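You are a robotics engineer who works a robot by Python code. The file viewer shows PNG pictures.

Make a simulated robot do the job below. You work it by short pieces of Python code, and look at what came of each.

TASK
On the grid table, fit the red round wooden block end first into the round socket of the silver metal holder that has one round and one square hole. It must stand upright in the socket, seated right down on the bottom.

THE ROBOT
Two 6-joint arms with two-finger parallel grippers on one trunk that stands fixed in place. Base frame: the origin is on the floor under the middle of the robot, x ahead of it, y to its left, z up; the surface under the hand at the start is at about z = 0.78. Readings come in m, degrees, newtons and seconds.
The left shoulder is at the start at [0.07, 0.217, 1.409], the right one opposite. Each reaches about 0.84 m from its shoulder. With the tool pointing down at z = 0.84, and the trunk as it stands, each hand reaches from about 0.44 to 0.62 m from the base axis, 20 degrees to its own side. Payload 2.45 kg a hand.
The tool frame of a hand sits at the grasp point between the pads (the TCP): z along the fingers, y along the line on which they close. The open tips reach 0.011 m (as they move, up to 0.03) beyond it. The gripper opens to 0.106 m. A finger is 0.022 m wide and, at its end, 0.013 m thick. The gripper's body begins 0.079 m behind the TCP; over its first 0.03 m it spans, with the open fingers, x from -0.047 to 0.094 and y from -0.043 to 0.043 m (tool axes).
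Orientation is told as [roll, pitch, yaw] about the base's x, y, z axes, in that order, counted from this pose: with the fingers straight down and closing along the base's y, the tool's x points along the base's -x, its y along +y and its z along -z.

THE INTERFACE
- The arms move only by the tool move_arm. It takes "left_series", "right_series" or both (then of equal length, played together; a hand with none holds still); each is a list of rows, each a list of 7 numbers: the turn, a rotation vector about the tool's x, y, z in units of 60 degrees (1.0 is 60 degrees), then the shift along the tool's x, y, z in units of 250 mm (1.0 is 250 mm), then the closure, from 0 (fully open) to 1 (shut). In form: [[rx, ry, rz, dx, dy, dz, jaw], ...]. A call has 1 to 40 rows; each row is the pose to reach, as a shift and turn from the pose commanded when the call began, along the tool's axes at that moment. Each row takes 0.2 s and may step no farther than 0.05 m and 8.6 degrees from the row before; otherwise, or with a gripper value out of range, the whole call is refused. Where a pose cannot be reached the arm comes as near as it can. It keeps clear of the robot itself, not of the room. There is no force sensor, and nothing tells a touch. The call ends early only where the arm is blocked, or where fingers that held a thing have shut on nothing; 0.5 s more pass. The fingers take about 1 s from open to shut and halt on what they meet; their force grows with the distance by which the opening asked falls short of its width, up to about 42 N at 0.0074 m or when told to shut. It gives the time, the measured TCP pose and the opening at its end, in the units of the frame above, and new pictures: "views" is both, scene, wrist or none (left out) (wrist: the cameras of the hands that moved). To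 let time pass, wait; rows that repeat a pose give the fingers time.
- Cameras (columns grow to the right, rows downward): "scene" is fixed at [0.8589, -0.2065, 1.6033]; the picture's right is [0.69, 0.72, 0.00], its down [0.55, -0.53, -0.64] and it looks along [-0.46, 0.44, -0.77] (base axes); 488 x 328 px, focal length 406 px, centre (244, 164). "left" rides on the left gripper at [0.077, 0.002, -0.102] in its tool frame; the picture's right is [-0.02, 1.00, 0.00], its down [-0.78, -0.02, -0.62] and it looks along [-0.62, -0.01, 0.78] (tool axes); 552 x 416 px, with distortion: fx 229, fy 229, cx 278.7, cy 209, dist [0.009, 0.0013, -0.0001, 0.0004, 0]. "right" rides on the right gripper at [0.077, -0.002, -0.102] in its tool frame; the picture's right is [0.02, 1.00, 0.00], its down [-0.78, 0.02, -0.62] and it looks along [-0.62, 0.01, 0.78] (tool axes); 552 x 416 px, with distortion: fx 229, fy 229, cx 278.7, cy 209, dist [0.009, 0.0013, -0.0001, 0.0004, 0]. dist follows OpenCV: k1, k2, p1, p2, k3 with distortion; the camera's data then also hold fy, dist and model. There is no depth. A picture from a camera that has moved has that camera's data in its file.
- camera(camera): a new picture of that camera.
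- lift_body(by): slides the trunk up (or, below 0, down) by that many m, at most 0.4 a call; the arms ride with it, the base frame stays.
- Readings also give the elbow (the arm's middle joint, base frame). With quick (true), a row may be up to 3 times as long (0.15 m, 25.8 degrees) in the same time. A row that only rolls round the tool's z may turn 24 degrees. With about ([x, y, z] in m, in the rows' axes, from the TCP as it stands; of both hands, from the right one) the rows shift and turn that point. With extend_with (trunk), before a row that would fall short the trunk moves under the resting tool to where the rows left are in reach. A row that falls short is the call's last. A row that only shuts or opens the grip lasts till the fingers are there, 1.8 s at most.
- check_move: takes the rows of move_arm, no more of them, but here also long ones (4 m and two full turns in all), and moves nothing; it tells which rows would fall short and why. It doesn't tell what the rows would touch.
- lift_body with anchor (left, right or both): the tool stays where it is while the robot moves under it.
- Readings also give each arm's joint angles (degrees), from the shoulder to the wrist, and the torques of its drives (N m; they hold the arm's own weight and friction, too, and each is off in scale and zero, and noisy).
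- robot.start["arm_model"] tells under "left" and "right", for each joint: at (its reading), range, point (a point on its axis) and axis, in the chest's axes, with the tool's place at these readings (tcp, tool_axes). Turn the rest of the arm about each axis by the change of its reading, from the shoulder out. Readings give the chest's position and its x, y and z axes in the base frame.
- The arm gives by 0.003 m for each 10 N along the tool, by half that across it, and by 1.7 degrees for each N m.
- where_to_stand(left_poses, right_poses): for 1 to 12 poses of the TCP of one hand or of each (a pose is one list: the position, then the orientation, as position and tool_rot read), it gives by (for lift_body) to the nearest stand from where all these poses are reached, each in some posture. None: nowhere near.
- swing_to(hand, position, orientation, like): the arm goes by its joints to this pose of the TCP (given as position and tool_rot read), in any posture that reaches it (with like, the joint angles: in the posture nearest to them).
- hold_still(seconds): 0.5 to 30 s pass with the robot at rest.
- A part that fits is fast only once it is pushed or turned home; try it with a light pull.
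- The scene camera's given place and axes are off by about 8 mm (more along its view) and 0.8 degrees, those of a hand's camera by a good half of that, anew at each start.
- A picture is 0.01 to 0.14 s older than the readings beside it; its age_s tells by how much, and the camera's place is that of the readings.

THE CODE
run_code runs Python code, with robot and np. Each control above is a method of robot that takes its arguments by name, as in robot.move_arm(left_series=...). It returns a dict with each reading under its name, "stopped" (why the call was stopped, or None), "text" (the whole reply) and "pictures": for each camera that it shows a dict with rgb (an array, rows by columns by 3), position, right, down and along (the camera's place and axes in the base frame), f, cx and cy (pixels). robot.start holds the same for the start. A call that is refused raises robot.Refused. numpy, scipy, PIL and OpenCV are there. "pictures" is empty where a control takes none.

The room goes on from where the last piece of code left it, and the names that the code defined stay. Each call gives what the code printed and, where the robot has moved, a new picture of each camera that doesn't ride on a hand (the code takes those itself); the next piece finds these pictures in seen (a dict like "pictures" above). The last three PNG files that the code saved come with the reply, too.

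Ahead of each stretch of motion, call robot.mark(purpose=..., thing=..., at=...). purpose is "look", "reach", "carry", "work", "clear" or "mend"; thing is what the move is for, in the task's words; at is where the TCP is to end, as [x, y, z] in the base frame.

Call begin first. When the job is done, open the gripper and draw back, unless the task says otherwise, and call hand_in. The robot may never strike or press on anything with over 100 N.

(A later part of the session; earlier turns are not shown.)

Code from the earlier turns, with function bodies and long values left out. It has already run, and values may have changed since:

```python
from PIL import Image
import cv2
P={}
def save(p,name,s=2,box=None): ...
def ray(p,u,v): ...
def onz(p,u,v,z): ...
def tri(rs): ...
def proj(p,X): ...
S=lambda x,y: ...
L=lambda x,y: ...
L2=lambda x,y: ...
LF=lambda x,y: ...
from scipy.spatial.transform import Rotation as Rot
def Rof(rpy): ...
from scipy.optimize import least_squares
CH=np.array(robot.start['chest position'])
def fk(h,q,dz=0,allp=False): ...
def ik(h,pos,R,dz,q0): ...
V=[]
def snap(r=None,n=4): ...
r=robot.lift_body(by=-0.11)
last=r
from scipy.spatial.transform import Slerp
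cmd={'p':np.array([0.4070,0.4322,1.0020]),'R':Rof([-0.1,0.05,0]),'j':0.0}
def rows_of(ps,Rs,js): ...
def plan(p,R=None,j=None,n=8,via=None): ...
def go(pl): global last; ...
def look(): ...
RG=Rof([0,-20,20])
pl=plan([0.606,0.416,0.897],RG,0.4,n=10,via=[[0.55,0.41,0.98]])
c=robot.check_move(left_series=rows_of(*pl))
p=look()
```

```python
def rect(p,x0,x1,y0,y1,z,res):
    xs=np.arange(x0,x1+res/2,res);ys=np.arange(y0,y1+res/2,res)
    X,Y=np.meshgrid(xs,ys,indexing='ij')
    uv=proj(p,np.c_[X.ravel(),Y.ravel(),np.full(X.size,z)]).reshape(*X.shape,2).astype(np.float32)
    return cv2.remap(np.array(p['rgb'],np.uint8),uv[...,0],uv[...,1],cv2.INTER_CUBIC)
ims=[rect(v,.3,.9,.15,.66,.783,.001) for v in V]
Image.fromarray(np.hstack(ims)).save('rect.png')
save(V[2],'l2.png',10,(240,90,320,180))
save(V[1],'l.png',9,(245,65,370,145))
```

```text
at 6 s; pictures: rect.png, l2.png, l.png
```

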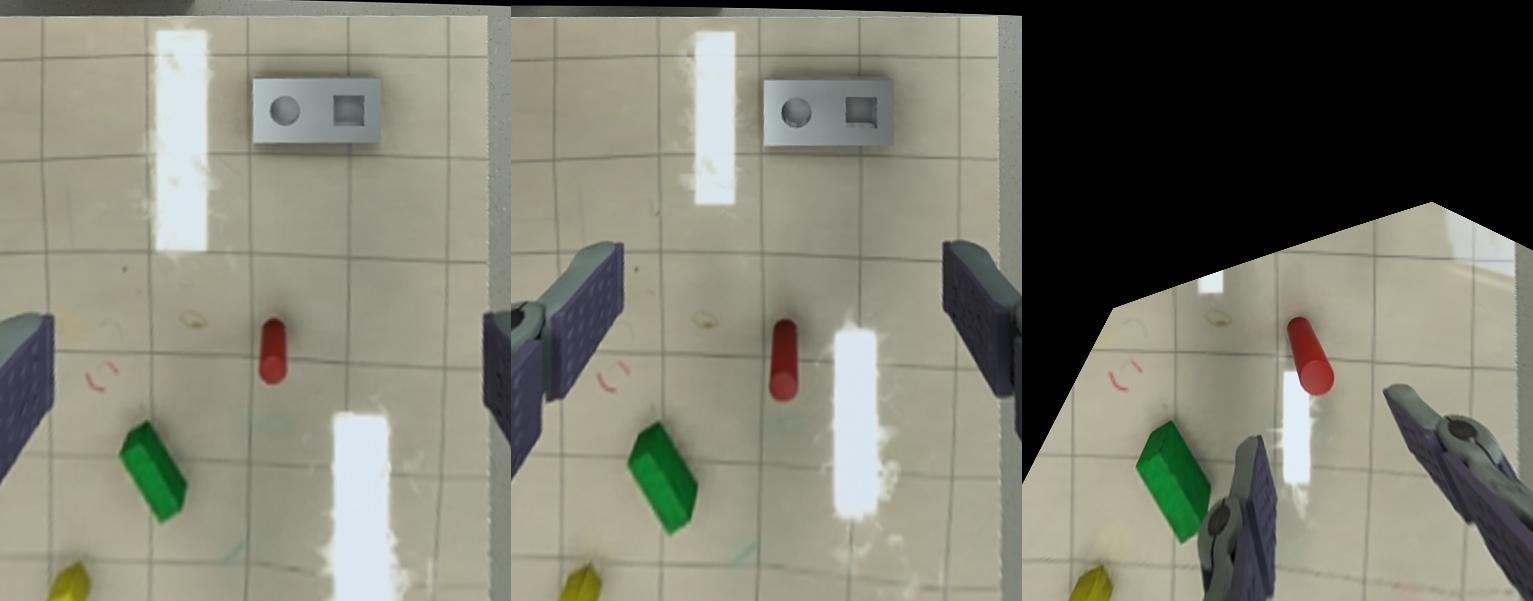

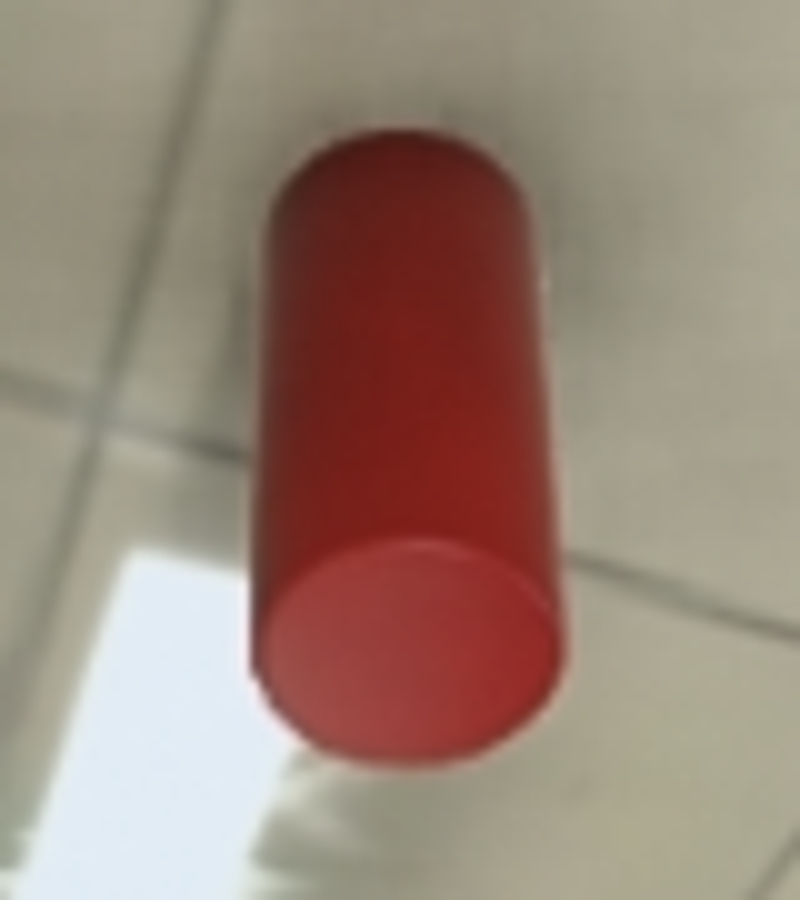

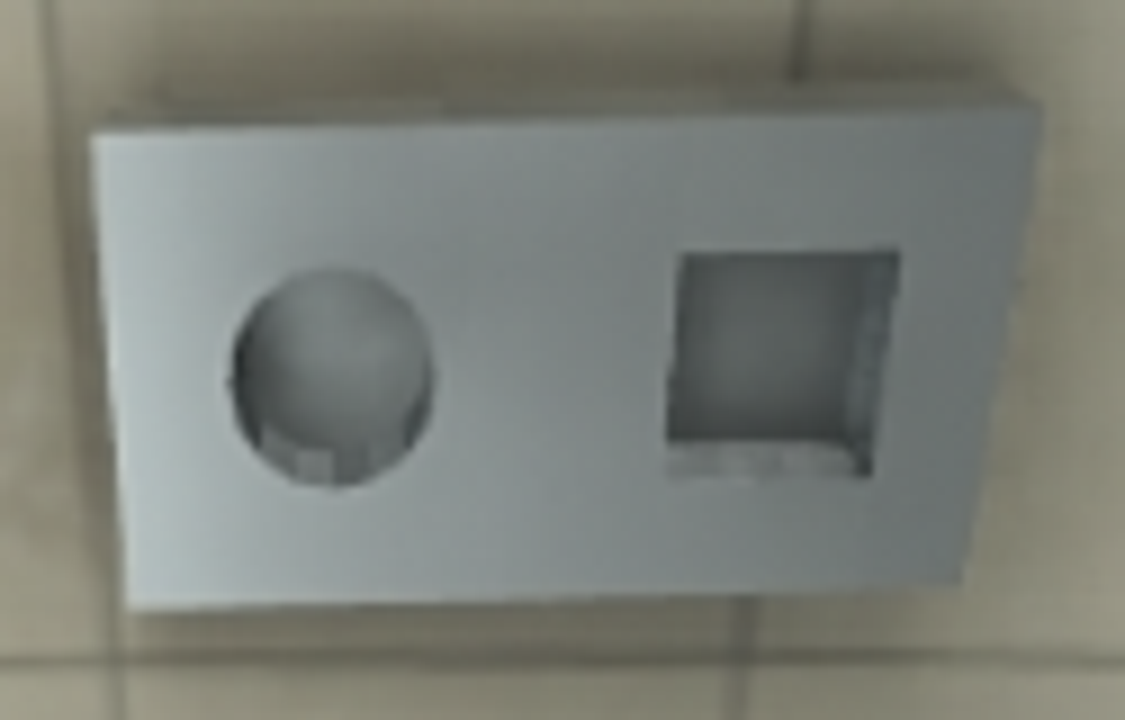

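```python
from scipy import ndimage as ndi
def cross(p,x,y,z=.783,h=.016,res=.0005):
    for it in range(3):
        uv=proj(p,[[x-h,y-h,z],[x+h,y+h,z],[x-h,y+h,z],[x+h,y-h,z]])
        H,W=p['rgb'].shape[:2]
        if (np.array([x,y,z])-p['position'])@p['along']<0.03 or uv.min()<1 or uv[:,0].max()>W-2 or uv[:,1].max()>H-2:return None
        im=rect(p,x-h,x+h,y-h,y+h,z,res).astype(float);g=im.mean(2)
        m=np.median(g)
        if it>0 and (g.max()>m*1.15 or g.min()<m*.6 or m<90):return None
        d=[]
        for ax in (1,0):
            pr=g.mean(ax);pr=ndi.gaussian_filter1d(pr,2.5,mode='nearest')-ndi.gaussian_filter1d(pr,8,mode='nearest')
            i=np.argmin(pr[3:-3])+3
            if pr[i]>-1.5:return None
            o=0.5*(pr[i-1]-pr[i+1])/(pr[i-1]-2*pr[i]+pr[i+1]);d.append((i+o)*res-h)
        x+=d[0];y+=d[1]
    if max(map(abs,d))>.0005:return None
    return np.array([x,y]),proj(p,[x,y,z])[0]
def crosses(p,off=(0,0)):
    o={}
    for i in range(5):
        for j in range(-1,5):
            c=cross(p,.357+.1*i+off[0],.198+.1*j+off[1])
            if c is not None:o[i,j]=c
    return o
def red_outline(p,box):
    x0,y0,x1,y1=box;im=p['rgb'][y0:y1,x0:x1].astype(np.float32)
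    s=8;big=cv2.resize(im,None,fx=s,fy=s,interpolation=cv2.INTER_CUBIC)
    m=((big[...,0]-big[...,1])/(big[...,0]+big[...,1]+1)>.2).astype(np.uint8)
    c=max(cv2.findContours(m,cv2.RETR_EXTERNAL,cv2.CHAIN_APPROX_NONE)[0],key=len)[:,0].astype(float)
    c=ndi.gaussian_filter1d(c,8,axis=0,mode='wrap');t=np.roll(c,-4,0)-np.roll(c,4,0);n=np.c_[t[:,1],-t[:,0]];n/=np.linalg.norm(n,axis=1)[:,None]
    g=big[...,1];out=[]
    for k in np.linspace(0,len(c)-1,48).astype(int):
        d=np.arange(-16,17);q=c[k]+d[:,None]*n[k]
        v=ndi.map_coordinates(g,[q[:,1],q[:,0]],order=1,mode='nearest');gr=np.abs(ndi.gaussian_filter1d(v,3,order=1,mode='nearest'))
        out.append((q[np.argmax(gr)]+.5)/s-.5+[x0,y0])
    return np.array(out)
for v in V:
    v['cr']=crosses(v);print({k:(c[0]*1000).round(1).tolist() for k,c in v['cr'].items()})
for v,b in zip(V,[(260,180,295,225),(260,215,295,262),(250,90,310,180)]):v['ol']=red_outline(v,b)
for v in V:
    r=v['read'];R=Rof(r['left_tool_rot']);C=np.array([v['right'],v['down'],v['along']]).T
    print((R.T@(v['position']-r['left_position'])).round(4),(R.T@C).T.round(4).tolist(), (fk('left',r['left_joint angles'],r['chest position'][2]-CH[2])[0]-r['left_position']).round(4))
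```

```text
{(0, -1): [362.2, 89.0], (0, 0): [358.0, 192.1], (0, 2): [354.5, 397.4], (0, 4): [356.4, 597.9], (1, -1): [464.7, 88.4], (1, 0): [459.7, 191.4], (1, 4): [457.3, 598.2], (2, -1): [555.6, 92.4], (2, 0): [551.8, 195.8], (2, 2): [552.9, 400.4], (2, 3): [557.3, 498.6], (2, 4): [561.4, 596.6], (3, -1): [651.8, 94.9], (3, 1): [652.5, 301.3], (3, 3): [662.5, 496.7], (3, 4): [667.7, 594.4], (4, 0): [755.0, 200.1], (4, 2): [762.1, 399.1]}
{(0, 0): [358.3, 193.4], (0, 1): [355.3, 297.4], (0, 2): [355.1, 398.0], (0, 4): [357.1, 597.6], (1, -1): [464.8, 89.9], (1, 0): [459.7, 192.5], (1, 1): [454.7, 297.7], (1, 3): [455.0, 499.4], (1, 4): [457.6, 598.0], (2, -1): [555.5, 93.4], (2, 0): [552.1, 196.6], (2, 1): [551.3, 299.3], (2, 2): [553.0, 400.8], (2, 3): [557.8, 498.6], (3, 1): [653.2, 301.5], (4, 0): [754.8, 200.4], (4, 2): [763.1, 399.2]}
{(2, 3): [555.6, 502.1], (2, 4): [559.7, 601.0], (3, 1): [651.6, 303.2], (3, 3): [661.7, 500.5], (3, 4): [667.4, 599.6], (4, 0): [755.2, 200.2], (4, 3): [770.3, 498.1]}
[ 0.0782  0.0005 -0.1034] [[-0.0212, 0.9998, -0.0002], [-0.7848, -0.0168, -0.6195], [-0.6193, -0.0128, 0.785]] [-0.0037 -0.0015  0.0025]
[ 0.0767  0.0017 -0.101 ] [[-0.0215, 0.9998, -0.0006], [-0.7831, -0.0173, -0.6215], [-0.6214, -0.0129, 0.7834]] [-0.003   0.0002  0.0002]
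[ 0.0787  0.0011 -0.1019] [[-0.0214, 0.9997, -0.0011], [-0.7814, -0.0174, -0.6237], [-0.6237, -0.0124, 0.7817]] [-0.004  -0.0014  0.0021]
at 6 s; pictures: none, as the robot has not moved
```

```python
Cn=np.array([[-0.0214,0.9998,-0.0006],[-0.7831,-0.0172,-0.6216],[-0.6215,-0.0127,0.7834]]).T
u_,_,w_=np.linalg.svd(Cn);Cn=u_@w_;tn=np.array([.077,.002,-.102])
def meanpose(v):
    r=v['read'];R1=Rof(r['left_tool_rot']);C=np.array([v['right'],v['down'],v['along']]).T;R2=C@Cn.T
    R=Rot.from_matrix([R1,R2]).mean().as_matrix()
    return (np.array(r['left_position'])+v['position']-R@tn)/2,R
def mkcam(v,p,R,mt):
    C=R@Rot.from_rotvec(mt[3:]).as_matrix()@Cn
    q=dict(v);q.update(position=p+R@(tn+mt[:3]),right=C[:,0],down=C[:,1],along=C[:,2],tp=p,tR=R);return q
def rays(p,uv):
    uv=np.atleast_2d(np.array(uv,float))
    if 'dist' in p:
        K=np.array([[p['f'],0,p['cx']],[0,p['fy'],p['cy']],[0,0,1]]);xy=cv2.undistortPoints(uv[:,None],K,np.array(p['dist']))[:,0]
    else: xy=(uv-[p['cx'],p['cy']])/p['f']
    d=p['along']+xy[:,:1]*p['right']+xy[:,1:]*p['down'];return d/np.linalg.norm(d,axis=1)[:,None]
def onzs(p,uv,z):
    d=rays(p,uv);return p['position']+d*((z-p['position'][2])/d[:,2:])
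from scipy.spatial import ConvexHull
th=np.linspace(0,2*np.pi,72,endpoint=False)
def circ(c,r,ax=(0,0,1)):
    ax=np.array(ax,float);ax/=np.linalg.norm(ax);a=np.cross([0,1,0],ax);a/=np.linalg.norm(a);b=np.cross(ax,a)
    return np.array(c)+r*(np.cos(th)[:,None]*a+np.sin(th)[:,None]*b)
def hull_d(uv,pts):
    e=ConvexHull(uv).equations;return (pts@e[:,:2].T+e[:,2]).max(1)
SC=dict(P['scene']);SC['cr']=crosses(SC,(.004,.011));print({k:(c[0]*1000).round(1).tolist() for k,c in SC['cr'].items()})
V[0]['hc']=[L(110,174),L(900,153),L(850,580),L(137,598)]
L3=lambda x,y:(245+x/9-.5,65+y/9-.5)
V[1]['hc']=[L3(92,134),L3(1043,104),L3(962,586),L3(128,610)]
SC['hc']=np.array([S(152,367),S(381,192),S(514,272),S(288,450)])-.5
def holder(h):
    c,s=np.cos(h[3]),np.sin(h[3]);R=np.array([[c,-s,0],[s,c,0],[0,0,1]])
    return h[:3]+np.array([[-1,-1,0],[-1,1,0],[1,1,0],[1,-1,0]])*[h[4]/2,h[5]/2,0]@R.T
def BA():
    n=len(V);MP=[meanpose(v) for v in V]
    def unpack(x):
        mt=x[:6];sc=x[6:12];zt=x[12];cy=x[13:17];h=x[17:23];d=x[23:].reshape(n,6)
        cams=[mkcam(v,m[0]+e[:3],Rot.from_rotvec(e[3:]).as_matrix()@m[1],mt) for v,m,e in zip(V,MP,d)]
        s=dict(SC);Rs=Rot.from_rotvec(sc[3:]).as_matrix();s.update(position=SC['position']+sc[:3],right=Rs@SC['right'],down=Rs@SC['down'],along=Rs@SC['along'])
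        return mt,sc,zt,cy,h,d,cams+[s]
    def f(x):
        mt,sc,zt,cy,h,d,cams=unpack(x)
        res=[mt[:3]/.003,mt[3:]/.007,sc[:3]/.008,sc[3:]/.012,(d[:,:3]/.0006).ravel(),(d[:,3:]/.0015).ravel()]
        G={}
        for c in cams:
            ks=list(c['cr'])
            if ks:
              X=onzs(c,[c['cr'][k][1] for k in ks],zt)
              for k,q in zip(ks,X):G.setdefault(k,[]).append((q[:2],max(.0002,.25*np.linalg.norm(q-c['position'])/c['f'])))
            if 'ol' in c:res.append(hull_d(proj(c,np.r_[circ([cy[0],cy[1],zt],cy[2]),circ([cy[0],cy[1],zt+cy[3]],cy[2])]),c['ol'])/.7)
            if 'hc' in c:res.append(np.nan_to_num((proj(c,holder(h))-c['hc']).ravel())/.35)
        for k,l in G.items():
            if len(l)>1:
                q=np.array([a for a,b in l]);s=np.array([b for a,b in l])[:,None];m=(q/s**2).sum(0)/(1/s**2).sum();res.append(((q-m)/s).ravel())
        return np.concatenate(res)
    x0=np.r_[np.zeros(12),.783,.63,.425,.0125,.05,.41,.467,.806,0,.06,.12,np.zeros(6*n)]
    s=least_squares(f,x0,x_scale=.001,loss='soft_l1',f_scale=1.5,max_nfev=30)
    sd=np.sqrt(np.diag(np.linalg.inv(s.jac.T@s.jac)))
    o=unpack(s.x)
    print('rms',np.sqrt(np.mean(s.fun**2)))
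    for nm,sl in [('mount',slice(0,6)),('scene',slice(6,12)),('zt',slice(12,13)),('cyl',slice(13,17)),('holder',slice(17,23))]:print(nm,s.x[sl].round(4),'+-',sd[sl].round(4))
    print((o[5]*1000).round(1))
    return o
np.set_printoptions(suppress=True)
mt,sc,zt,cy,hh,dd,cams=BA()
```

```text
{(0, 0): [369.7, 203.3], (0, 1): [365.3, 306.8], (0, 3): [362.3, 508.8], (0, 4): [363.2, 609.7], (1, 0): [468.4, 204.4], (1, 1): [462.5, 309.4], (1, 4): [462.6, 612.3], (2, -1): [562.7, 107.7], (2, 0): [558.5, 210.3], (2, 1): [557.3, 312.9], (2, 2): [558.1, 414.9], (2, 3): [562.0, 513.9], (2, 4): [565.3, 613.3], (3, -1): [657.0, 111.7], (3, 0): [655.8, 215.4], (3, 1): [657.1, 317.3], (3, 2): [660.1, 418.4], (3, 3): [665.6, 514.2], (3, 4): [670.7, 613.6], (4, 0): [757.6, 218.1], (4, 2): [765.2, 417.8], (4, 3): [771.1, 513.5]}
rms 0.3177222547912203
mount [ 0.0034 -0.0001 -0.0004 -0.0038  0.0065  0.001 ] +- [0.0026 0.0023 0.0025 0.0016 0.0018 0.0033]
scene [ 0.0025  0.0005  0.0001 -0.014   0.0231 -0.0044] +- [0.0038 0.0047 0.0033 0.0021 0.0021 0.0034]
zt [0.7851] +- [0.0034]
cyl [0.6222 0.4255 0.0121 0.0504] +- [0.002  0.0024 0.0001 0.0005]
holder [0.4006 0.4663 0.8081 0.0024 0.0602 0.1196] +- [0.0025 0.0023 0.0034 0.004  0.0004 0.0007]
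[[-0.  -0.3 -0.3  0.   0.   0.2]
 [-0.   0.6  0.4 -0.6 -0.   0.6]
 [ 0.  -0.2 -0.1  1.   0.5 -0.5]]
at 6 s; pictures: none, as the robot has not moved
```

```python
def zoom(p,box,s,g=1.):
    im=(255*(p['rgb']/255.)**g).astype(np.uint8);im=Image.fromarray(im).crop(box);return np.array(im.resize((im.width*s,im.height*s),Image.BICUBIC))
Image.fromarray(np.hstack([zoom(V[1],(140,180,200,260),12,.6),zoom(V[1],(355,180,415,260),12,.6)])).save('a.png')
Image.fromarray(np.hstack([zoom(V[2],(185,165,245,245),12,.6),zoom(V[2],(310,165,370,245),12,.6)])).save('b.png')
```

```text
at 6 s; pictures: a.png, b.png
```

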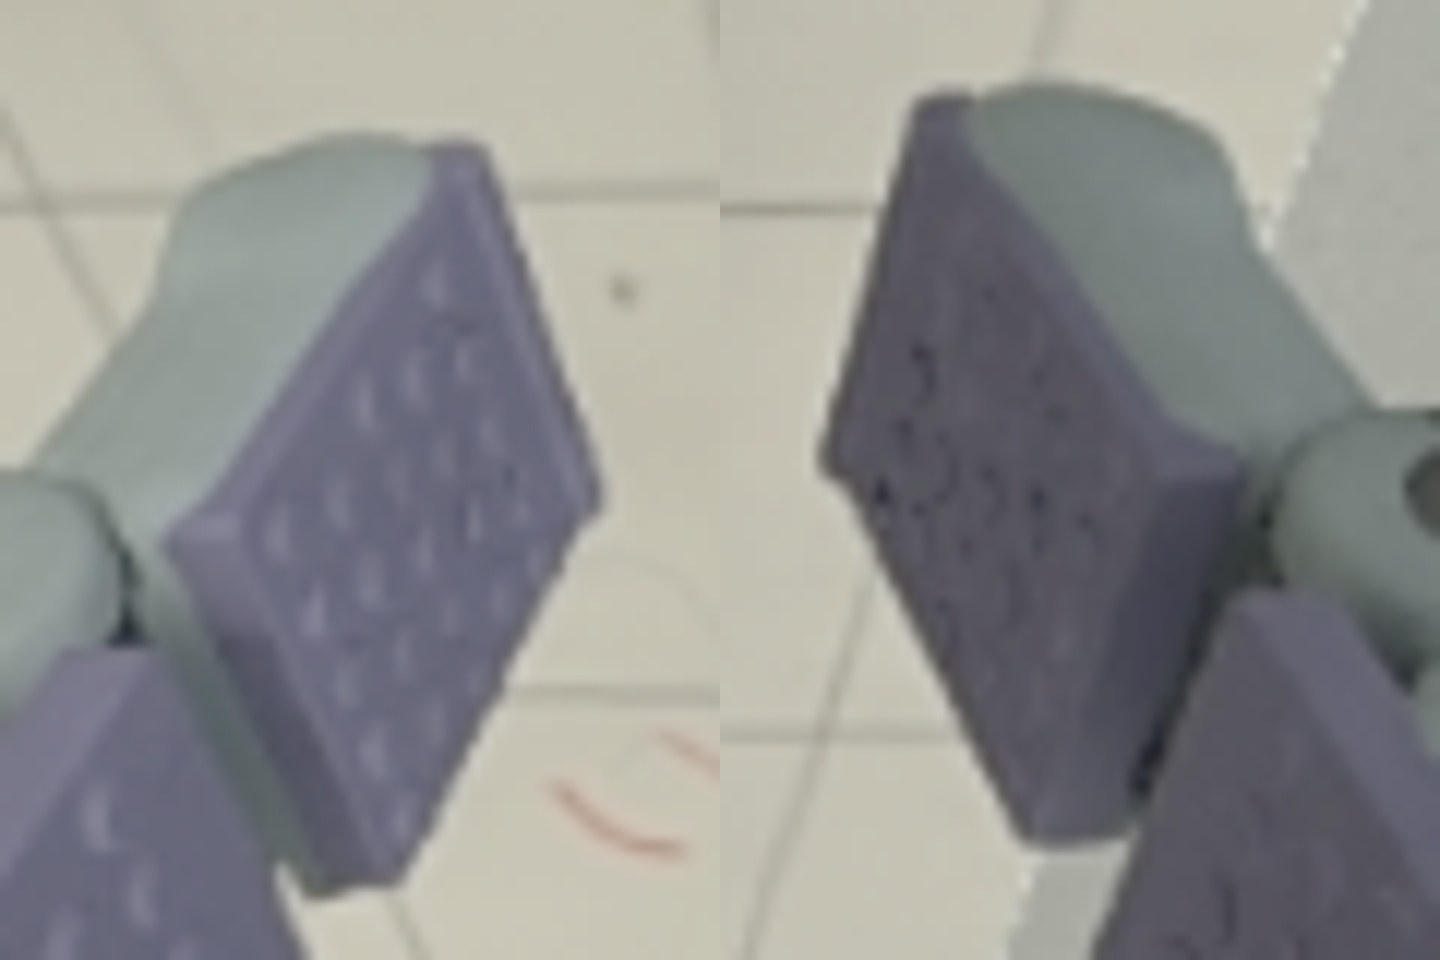

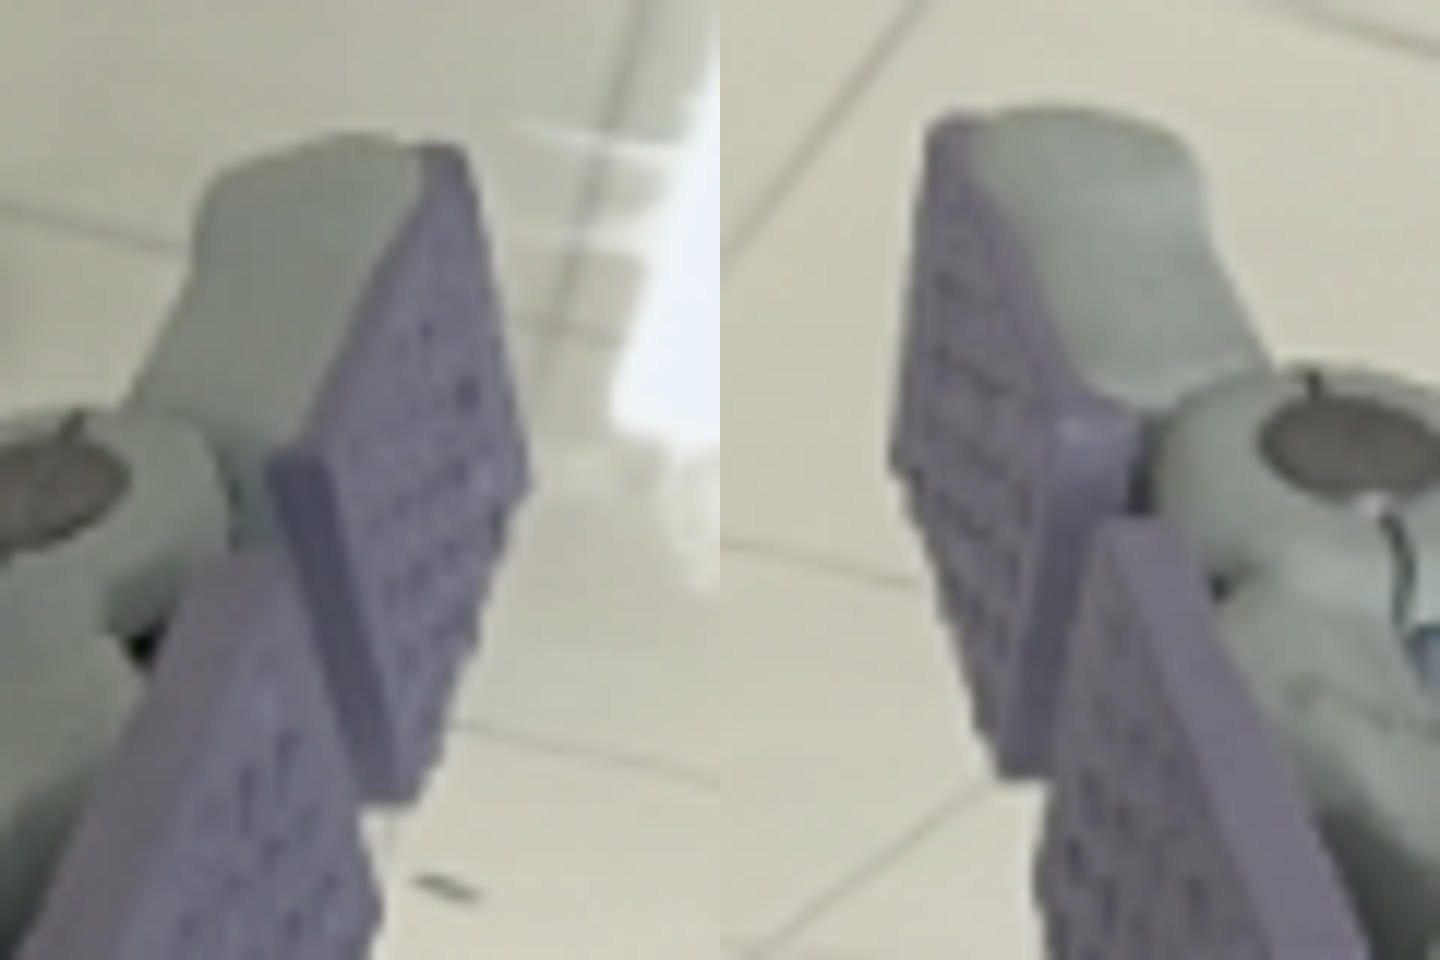

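```python
def Z(x0,y0,pts,dx=0):return np.array([[x0+(x-dx)/12-.5,y0+y/12-.5] for x,y in pts])
PADS=[(.1059,Z(140,180,[(484,140),(607,500),(397,886),(236,538)]),Z(355,180,[(916,93),(817,466),(1027,848),(1165,478)],720)),
(.0629,Z(185,165,[(464,143),(532,482),(413,803),(322,456)]),Z(310,165,[(930,116),(892,466),(1000,779),(1060,436)],720))]
for m in [np.zeros(6),mt]:
    c=mkcam(V[0],np.zeros(3),np.eye(3),m)
    for w,a,b in PADS:
        for s,uv in((-1,a),(1,b)):
            d=rays(c,uv);X=c['position']+d*((s*w/2-c['position'][1])/d[:,1:2]);print(w,s,(X[:,[0,2]]*1000).round(1).tolist())
```

```text
0.1059 -1 [[8.5, 1.3], [-12.9, 1.1], [-10.6, -25.8], [8.9, -25.7]]
0.1059 1 [[4.4, 7.9], [-18.7, 7.6], [-15.3, -21.6], [5.9, -21.5]]
0.0629 -1 [[10.2, 13.4], [-10.5, 13.6], [-7.1, -14.2], [12.2, -14.5]]
0.0629 1 [[2.5, 26.9], [-19.7, 25.4], [-15.4, -5.4], [5.2, -5.5]]
0.1059 -1 [[12.4, 2.0], [-9.1, 1.8], [-6.8, -25.3], [12.7, -25.3]]
0.1059 1 [[8.8, 7.4], [-14.3, 7.3], [-11.3, -21.7], [9.9, -21.8]]
0.0629 -1 [[13.8, 14.5], [-7.0, 14.7], [-3.5, -13.6], [15.9, -13.9]]
0.0629 1 [[7.4, 25.7], [-14.7, 24.4], [-11.0, -5.8], [9.6, -6.1]]
at 6 s; pictures: none, as the robot has not moved
```

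```python
def padres(mt,pp):
    c=mkcam(V[0],np.zeros(3),np.eye(3),mt);res=[]
    at,ab,ln,gap=pp[:4]
    for (w,a,b),z in zip(PADS,pp[4:]):
        for s,uv in((-1,a),(1,b)):
            y=s*(w/2+gap);res.append((proj(c,[[at,y,z],[-at,y,z],[-ab,y,z-ln],[ab,y,z-ln]])-uv).ravel()/.6)
    res.append([gap/.0008,(pp[4]-.0095)/.002]);return np.concatenate(res)
def BA():
    n=len(V);MP=[meanpose(v) for v in V]
    def unpack(x):
        mt=x[:6];sc=x[6:12];zt=x[12];cy=x[13:17];h=x[17:23];d=x[29:].reshape(n,6)
        cams=[mkcam(v,m[0]+e[:3],Rot.from_rotvec(e[3:]).as_matrix()@m[1],mt) for v,m,e in zip(V,MP,d)]
        s=dict(SC);Rs=Rot.from_rotvec(sc[3:]).as_matrix();s.update(position=SC['position']+sc[:3],right=Rs@SC['right'],down=Rs@SC['down'],along=Rs@SC['along'])
        return mt,sc,zt,cy,h,d,cams+[s]
    def f(x):
        mt,sc,zt,cy,h,d,cams=unpack(x)
        res=[mt[:3]/.003,mt[3:]/.007,sc[:3]/.008,sc[3:]/.012,(d[:,:3]/.0006).ravel(),(d[:,3:]/.0015).ravel(),padres(mt,x[23:29])]
        G={}
        for c in cams:
            ks=list(c['cr'])
            if ks:
              X=onzs(c,[c['cr'][k][1] for k in ks],zt)
              for k,q in zip(ks,X):G.setdefault(k,[]).append((q[:2],max(.0002,.25*np.linalg.norm(q-c['position'])/c['f'])))
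            if 'ol' in c:res.append(hull_d(proj(c,np.r_[circ([cy[0],cy[1],zt],cy[2]),circ([cy[0],cy[1],zt+cy[3]],cy[2])]),c['ol'])/.7)
            if 'hc' in c:res.append(np.nan_to_num((proj(c,holder(h))-c['hc']).ravel())/.35)
        for k,l in G.items():
            if len(l)>1:
                q=np.array([a for a,b in l]);s=np.array([b for a,b in l])[:,None];m=(q/s**2).sum(0)/(1/s**2).sum();res.append(((q-m)/s).ravel())
        return np.concatenate(res)
    x0=np.r_[np.zeros(12),.783,.63,.425,.0125,.05,.41,.467,.806,0,.06,.12,.011,.011,.028,0,.01,.024,np.zeros(6*n)]
    s=least_squares(f,x0,x_scale=.001,loss='soft_l1',f_scale=1.5,max_nfev=30)
    sd=np.sqrt(np.diag(np.linalg.inv(s.jac.T@s.jac)))
    o=unpack(s.x)
    print('rms',np.sqrt(np.mean(s.fun**2)),'padrms',np.sqrt(np.mean(padres(s.x[:6],s.x[23:29])**2)))
    for nm,sl in [('mount',slice(0,6)),('scene',slice(6,12)),('zt',slice(12,13)),('cyl',slice(13,17)),('holder',slice(17,23)),('pad',slice(23,29))]:print(nm,s.x[sl].round(4),'+-',sd[sl].round(4))
    print((o[5]*1000).round(1))
    return o
mt,sc,zt,cy,hh,dd,cams=BA()
print(cams[2]['tp'],cmd['p'])
```

```text
rms 0.47797555024287913 padrms 1.1670475872071184
mount [ 0.0044  0.0012  0.0018 -0.0036  0.0075  0.    ] +- [0.0008 0.0003 0.0017 0.0015 0.0018 0.0022]
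scene [ 0.0028  0.0007 -0.0016 -0.0137  0.0231 -0.0035] +- [0.0031 0.0026 0.0027 0.002  0.0021 0.0024]
zt [0.7821] +- [0.002]
cyl [0.6215 0.4268 0.0121 0.0505] +- [0.0012 0.0006 0.0001 0.0005]
holder [0.3995 0.4676 0.8051 0.0033 0.0603 0.1199] +- [0.001  0.0006 0.0021 0.0032 0.0004 0.0006]
pad [0.0111 0.0104 0.0272 0.0012 0.008  0.0241] +- [0.0002 0.0002 0.0004 0.0005 0.0018 0.0019]
[[ 0.  -0.3 -0.2 -0.1 -0.3  0.1]
 [ 0.   0.5  0.3 -0.7 -0.4  0.5]
 [-0.1 -0.1 -0.2  1.4  0.5 -0.4]]
[0.60409782 0.41695453 0.89726309] [0.606 0.416 0.897]
at 6 s; pictures: none, as the robot has not moved
```

```python
g=[0.6165,0.4238,0.8407]
robot.mark(purpose='reach',thing='red round wooden block',at=g)
pl=plan(g,RG,0.55,n=6,via=[[0.614,0.4225,0.87]])
pl[0].append(pl[0][-1]);pl[1].append(pl[1][-1]);pl[2].append(1.0)
go(pl);p=look();save(p,'l.png');Image.fromarray(zoom(p,(220,110,340,240),8,.7)).save('l2.png')
```

```text
stopped None cmd [0.6165 0.4238 0.8407]
clock 8.0
left_position [0.6143, 0.424, 0.8433]
left_tool_rot [0.1, -19.9, 19.9]
left_grip_width 0.0244
left_joint angles [28.3, 22.1, 0.0, 60.9, 15.9, -71.3, 9.9]
left_joint torques [14.44, 5.15, -0.17, 5.98, -0.11, 0.49, 0.16]
right_position [0.5307, -0.2155, 0.916]
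chest position [0.0028, 0.0009, 1.2986]
at 8 s; pictures: scene, l.png, l2.png
```

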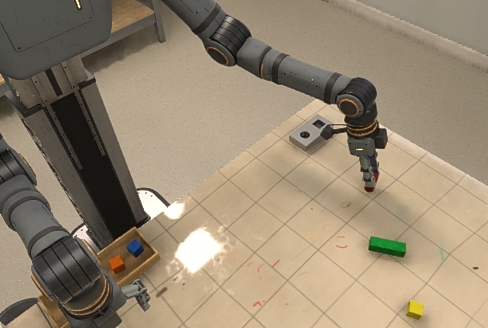

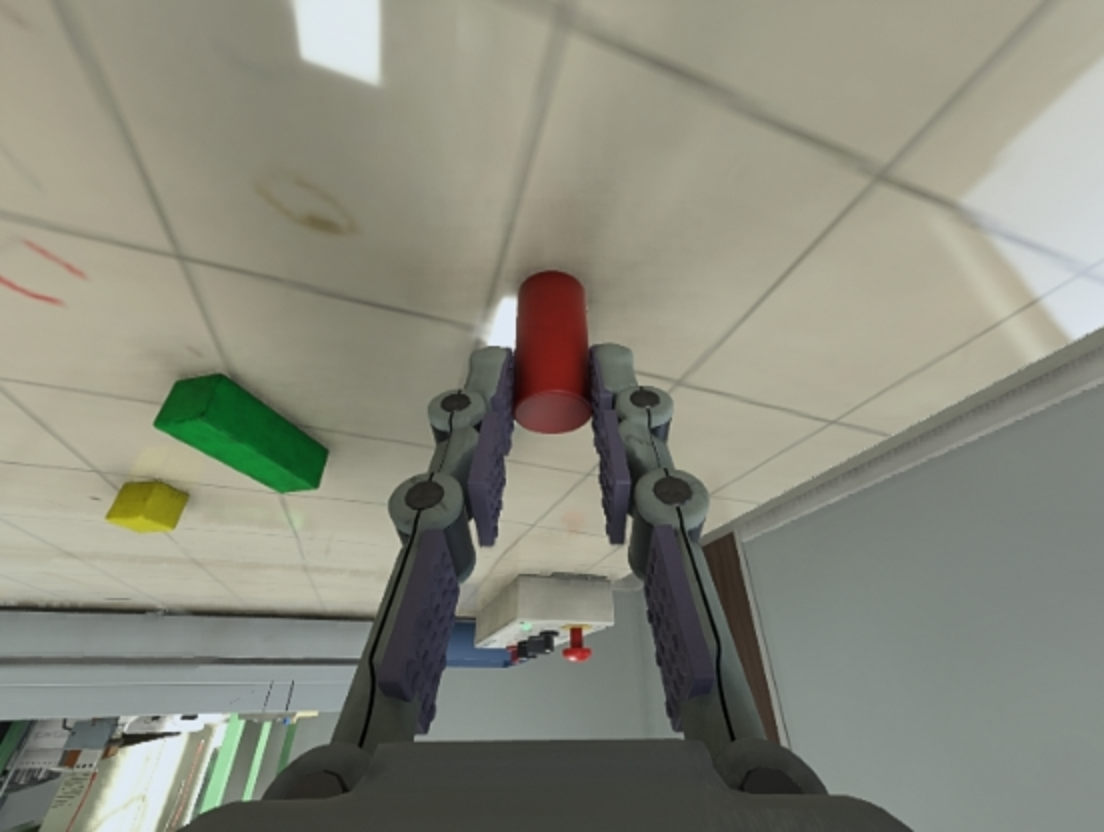

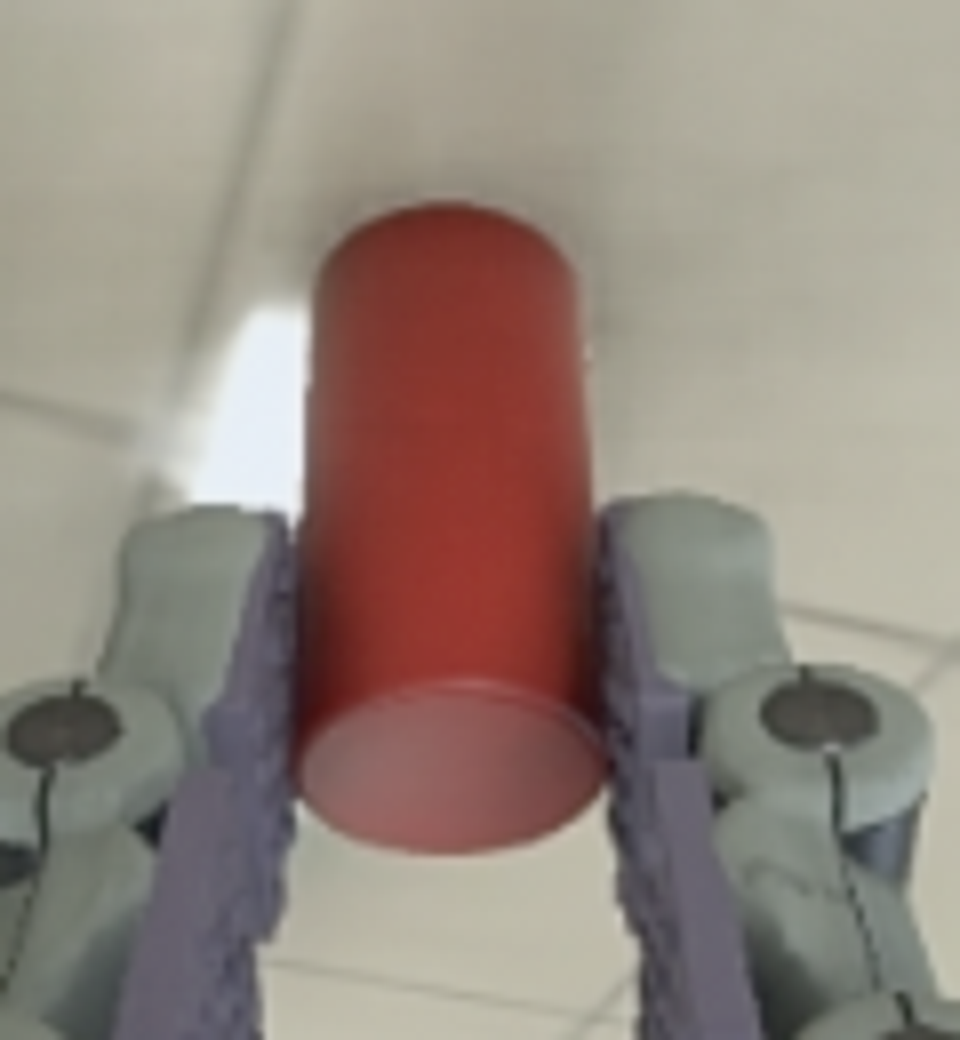

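```python
def corr(v):return mkcam(v,*meanpose(v),mt)
def crosses2(v):
    c=corr(v);o={}
    for i in range(5):
        for j in range(-1,5):
            q=cross(c,.349+.1*i,.2+.1*j,zt)
            if q is not None and np.linalg.norm(q[0]-c['position'][:2])<2*(c['position'][2]-zt):o[i,j]=q
    return o
V[3]['cr']=crosses2(V[3]);print(V[3]['cr'].keys())
mt,sc,zt,cy,hh,dd,cams=BA()
def overlay(c,box,s,curves,pts=None,g=.75):
    im=zoom(c,box,s,g).copy()
    for X,col in curves:
        for q in (proj(c,X)+.5-box[:2])*s:cv2.circle(im,(int(round(q[0])),int(round(q[1]))),1,col,-1)
    if pts is not None:
        for q in (pts+.5-box[:2])*s:cv2.circle(im,(int(round(q[0])),int(round(q[1]))),2,(255,255,0),-1)
    return Image.fromarray(im)
c=cams[3];ol=red_outline(c,(245,122,310,228));ol=ol[(ol[:,1]<170)|(ol[:,1]>211)]
overlay(c,(220,110,340,240),8,[(circ([cy[0],cy[1],zt],cy[2]),(0,255,0)),(circ([cy[0],cy[1],zt+cy[3]],cy[2]),(0,255,0))],ol).save('o.png')
print('tcp',c['tp'],'cmd',cmd['p'])
bT=c['tR'].T@(np.array([cy[0],cy[1],zt])-c['tp']);print('bottom in tool',bT)
RH=Rof([0,-20,30])
hole=np.array([hh[0],hh[1]-.03,hh[2]])
tgt=hole+[0,0,.018]-RH@bT;print(tgt)
pl=plan(tgt+[.001,-.0005,0],RH,1.0,n=13,via=[cmd['p']+[0,0,.075],tgt+[.02,0,.055]])
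print(robot.check_move(left_series=rows_of(*pl))['text']);print(np.array(pl[0]).round(3))
```

```text
dict_keys([(2, 3), (3, 1)])
rms 0.47217920802970076 padrms 1.169627016432534
mount [ 0.0044  0.0012  0.0018 -0.0035  0.0074  0.0003] +- [0.0008 0.0003 0.0016 0.0015 0.0017 0.002 ]
scene [ 0.0025  0.001  -0.0018 -0.0138  0.0232 -0.0036] +- [0.003  0.0024 0.0026 0.002  0.0021 0.0023]
zt [0.7824] +- [0.0018]
cyl [0.6214 0.4268 0.0121 0.0505] +- [0.0011 0.0005 0.0001 0.0004]
holder [0.3995 0.4675 0.8054 0.0032 0.0603 0.1198] +- [0.001  0.0006 0.0019 0.0032 0.0004 0.0005]
pad [0.0111 0.0104 0.0272 0.0012 0.008  0.024 ] +- [0.0002 0.0002 0.0004 0.0005 0.0017 0.0019]
[[ 0.  -0.3 -0.2 -0.1 -0.3  0.1]
 [ 0.   0.4  0.4 -0.7 -0.4  0.5]
 [-0.1 -0.1 -0.   1.3  0.5 -0.3]
 [ 0.   0.  -0.1  0.2  0.1 -0.3]]
tcp [0.61451932 0.42376399 0.84266278] cmd [0.6165 0.4238 0.8407]
bottom in tool [0.0134068  0.00036795 0.05922394]
[0.39302111 0.43335085 0.88366069]
left hand would fall short: row 11 (row 11: the arm can't take that pose from this posture; short by 0.003 m and 0.0 degrees; another posture of the arm reaches the last pose; with extend_with the robot looks for a place from which the rows are in reach)
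[[0.616 0.424 0.849]
 [0.611 0.424 0.861]
 [0.601 0.425 0.874]
 [0.583 0.425 0.887]
 [0.559 0.426 0.899]
 [0.529 0.428 0.908]
 [0.496 0.429 0.913]
 [0.465 0.431 0.914]
 [0.438 0.432 0.911]
 [0.418 0.432 0.905]
 [0.404 0.433 0.897]
 [0.397 0.433 0.89 ]
 [0.394 0.433 0.884]]
at 8 s; pictures: scene, o.png
```

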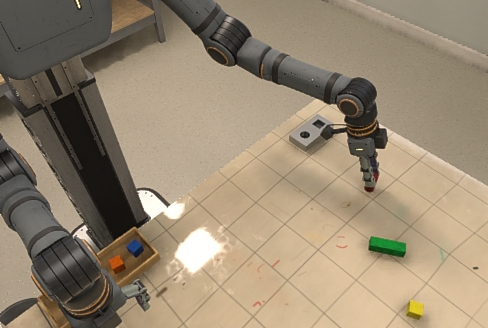

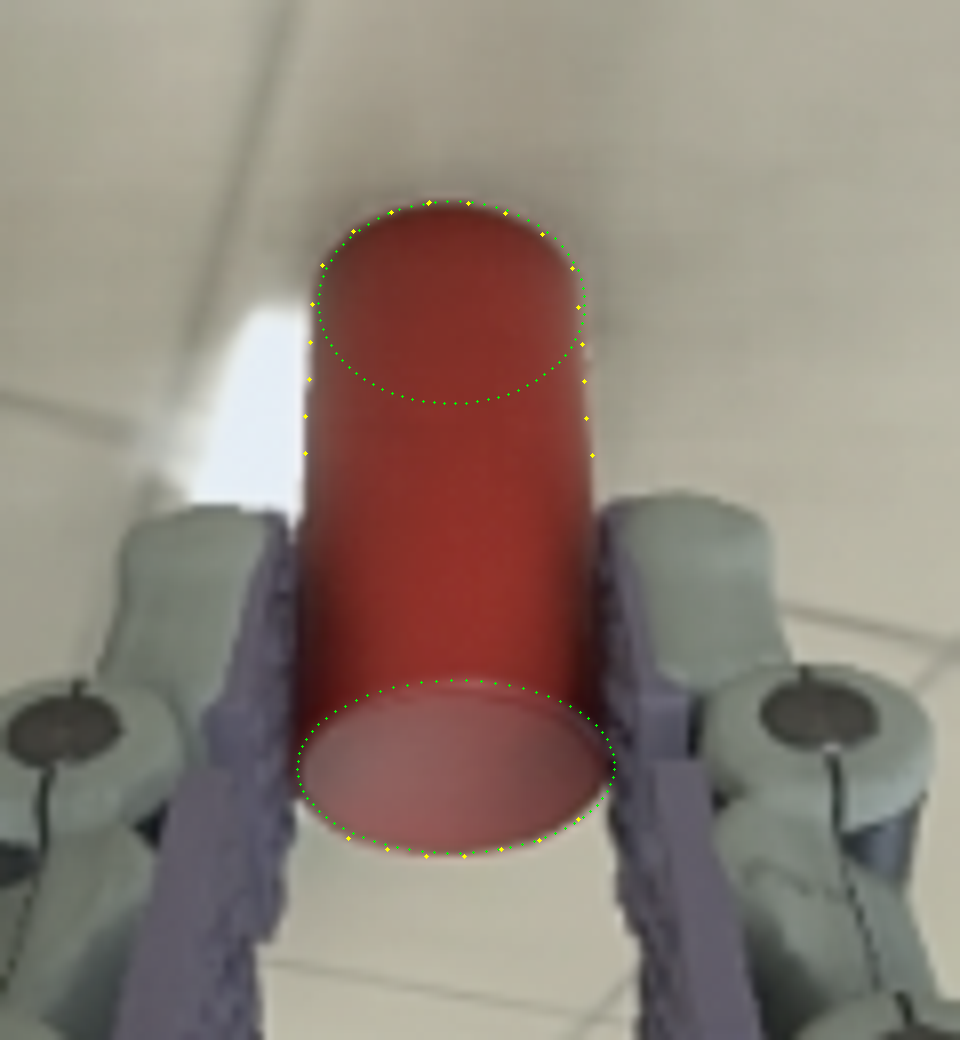

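```python
bT[1]=0
for yaw in [45,55,65]:
    RH=Rof([0,-20,yaw]);tgt=hole+[0,0,.018]-RH@bT
    pl=plan(tgt+[.001,-.0005,0],RH,1.0,n=12,via=[cmd['p']+[0,0,.07],tgt+[.03,0,.03]])
    print(yaw,robot.check_move(left_series=rows_of(*pl))['text'])
    q=last['left_joint angles']
    for p_,R_ in list(zip(pl[0],pl[1]))+[(pl[0][-1]-[0,0,.04],RH)]:
        q,e=ik('left',p_-[.003,0,-.002],R_,-.11,q);print('  ',p_.round(3),(p_+R_@bT).round(3),q.round(0),round(e,1))
```

```text
45 every row is in reach
   [0.616 0.424 0.849] [0.623 0.427 0.789] [ 29.  22.   0.  62.  16. -72.  11.] 0.0
   [0.61  0.424 0.861] [0.617 0.427 0.801] [ 27.  23.   0.  66.  16. -75.  14.] 0.0
   [0.598 0.425 0.873] [0.605 0.428 0.813] [ 25.  24.   0.  71.  16. -78.  17.] 0.0
   [0.578 0.425 0.885] [0.585 0.429 0.825] [ 20.  27.   0.  79.  18. -82.  22.] 0.0
   [0.55  0.427 0.894] [0.556 0.43  0.834] [ 14.  30.   0.  87.  21. -84.  28.] 0.0
   [0.517 0.428 0.9  ] [0.523 0.432 0.839] [  7.  35.   0.  96.  24. -86.  35.] 0.0
   [0.483 0.429 0.902] [0.489 0.434 0.841] [ -0.  42.   0. 103.  29. -85.  43.] 0.0
   [0.451 0.43  0.9  ] [0.458 0.435 0.84 ] [ -8.  49.   0. 109.  33. -82.  52.] 0.0
   [0.427 0.431 0.897] [0.432 0.436 0.837] [-15.  56.   0. 113.  36. -78.  61.] 0.0
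   [0.409 0.431 0.892] [0.415 0.437 0.832] [-20.  61.   0. 115.  37. -75.  68.] 0.0
   [0.4   0.432 0.887] [0.405 0.437 0.827] [-23.  63.   0. 116.  37. -73.  72.] 0.0
   [0.395 0.432 0.884] [0.4   0.437 0.823] [-24.  63.   0. 116.  37. -73.  73.] 0.0
   [0.395 0.432 0.844] [0.4   0.437 0.783] [-21.  50.   0. 111.  28. -74.  65.] 0.0
55 every row is in reach
   [0.616 0.424 0.849] [0.623 0.427 0.789] [ 29.  22.   0.  62.  15. -73.  12.] 0.0
   [0.61  0.424 0.861] [0.617 0.427 0.801] [ 27.  23.   0.  66.  15. -75.  15.] 0.0
   [0.598 0.424 0.873] [0.605 0.428 0.813] [ 25.  24.   0.  71.  15. -79.  19.] 0.0
   [0.578 0.425 0.885] [0.585 0.429 0.825] [ 21.  26.   0.  79.  16. -82.  25.] 0.0
   [0.55  0.426 0.894] [0.556 0.431 0.834] [ 15.  29.   0.  87.  18. -85.  31.] 0.0
   [0.517 0.427 0.9  ] [0.523 0.432 0.839] [  8.  34.   0.  95.  21. -87.  39.] 0.0
   [0.483 0.429 0.902] [0.489 0.434 0.841] [  1.  39.   0. 102.  25. -88.  48.] 0.0
   [0.452 0.43  0.9  ] [0.458 0.435 0.84 ] [ -6.  45.   0. 108.  28. -86.  57.] 0.0
   [0.428 0.43  0.897] [0.433 0.436 0.837] [-12.  51.   0. 112.  31. -84.  66.] 0.0
   [0.41  0.431 0.892] [0.415 0.437 0.832] [-16.  54.   0. 114.  32. -83.  72.] 0.0
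   [0.401 0.431 0.887] [0.405 0.437 0.827] [-18.  55.   0. 115.  32. -82.  76.] 0.0
   [0.396 0.431 0.884] [0.4   0.437 0.823] [-19.  55.   0. 115.  31. -82.  77.] 0.0
   [0.396 0.431 0.844] [0.4   0.437 0.783] [-17.  45.   0. 110.  23. -80.  71.] 0.0
65 every row is in reach
   [0.616 0.424 0.849] [0.623 0.427 0.789] [ 29.  22.   0.  62.  15. -73.  12.] 0.0
   [0.61  0.424 0.861] [0.617 0.427 0.801] [ 27.  23.   0.  66.  15. -75.  16.] 0.0
   [0.598 0.424 0.873] [0.605 0.428 0.813] [ 25.  24.   0.  71.  14. -79.  21.] 0.0
   [0.578 0.425 0.885] [0.585 0.429 0.825] [ 21.  25.   0.  79.  15. -83.  28.] 0.0
   [0.55  0.426 0.894] [0.557 0.431 0.834] [ 16.  28.   0.  87.  16. -86.  35.] 0.0
   [0.518 0.427 0.9  ] [0.523 0.432 0.839] [ 10.  32.   0.  95.  19. -89.  43.] 0.0
   [0.484 0.428 0.902] [0.489 0.434 0.841] [  3.  37.   0. 102.  21. -90.  53.] 0.0
   [0.453 0.429 0.9  ] [0.458 0.435 0.84 ] [ -3.  42.   0. 107.  24. -90.  62.] 0.0
   [0.429 0.43  0.897] [0.433 0.436 0.837] [ -9.  46.   0. 111.  27. -90.  71.] 0.0
   [0.412 0.43  0.892] [0.415 0.437 0.832] [-12.  48.   0. 113.  27. -89.  77.] 0.0
   [0.402 0.43  0.887] [0.405 0.437 0.827] [-14.  49.   0. 114.  27. -89.  81.] 0.0
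   [0.397 0.43  0.884] [0.4   0.437 0.823] [-14.  48.   0. 114.  27. -89.  82.] 0.0
   [0.397 0.43  0.844] [0.4   0.437 0.783] [-14.  40.   0. 108.  19. -86.  77.] 0.0
at 8 s; pictures: scene
```

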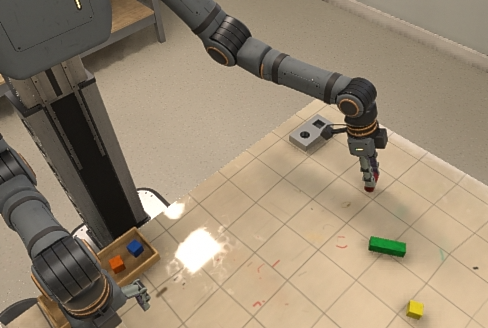

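```python
RH=Rof([0,-20,50]);tgt=hole+[0,0,.018]-RH@bT
pl=plan(tgt+[.001,-.0005,0],RH,1.0,n=12,via=[cmd['p']+[0,0,.07],tgt+[.03,0,.03]])
robot.mark(purpose='carry',thing='red round wooden block',at=[float(a) for a in tgt.round(4)])
go(pl);p=look();save(p,'l.png')
c=corr(p);box=(180,50,400,230)
axT=cams[3]['tR'].T@np.array([0,0,1.])
def cylcurves(c):
    b=c['tp']+c['tR']@bT;a=c['tR']@axT
    return [(circ(b,cy[2],a),(0,255,0)),(circ(b+a*cy[3],cy[2],a),(0,255,0))]
overlay(c,box,6,cylcurves(c)+[(circ(hole,.014),(0,0,255)),(holder(hh),(255,0,0))]).save('o.png')
```

```text
stopped None cmd [0.3955 0.4311 0.8837]
clock 10.9
left_position [0.3937, 0.4314, 0.8844]
left_tool_rot [0.0, -19.9, 50.1]
left_grip_width 0.0244
left_joint angles [-22.2, 60.2, 0.0, 116.4, 34.5, -76.7, 76.5]
left_joint torques [5.82, 9.25, -0.18, 3.23, -0.44, 0.05, 0.16]
right_position [0.5308, -0.215, 0.9161]
chest position [0.0029, 0.0018, 1.2994]
at 11 s; pictures: scene, l.png, o.png
```

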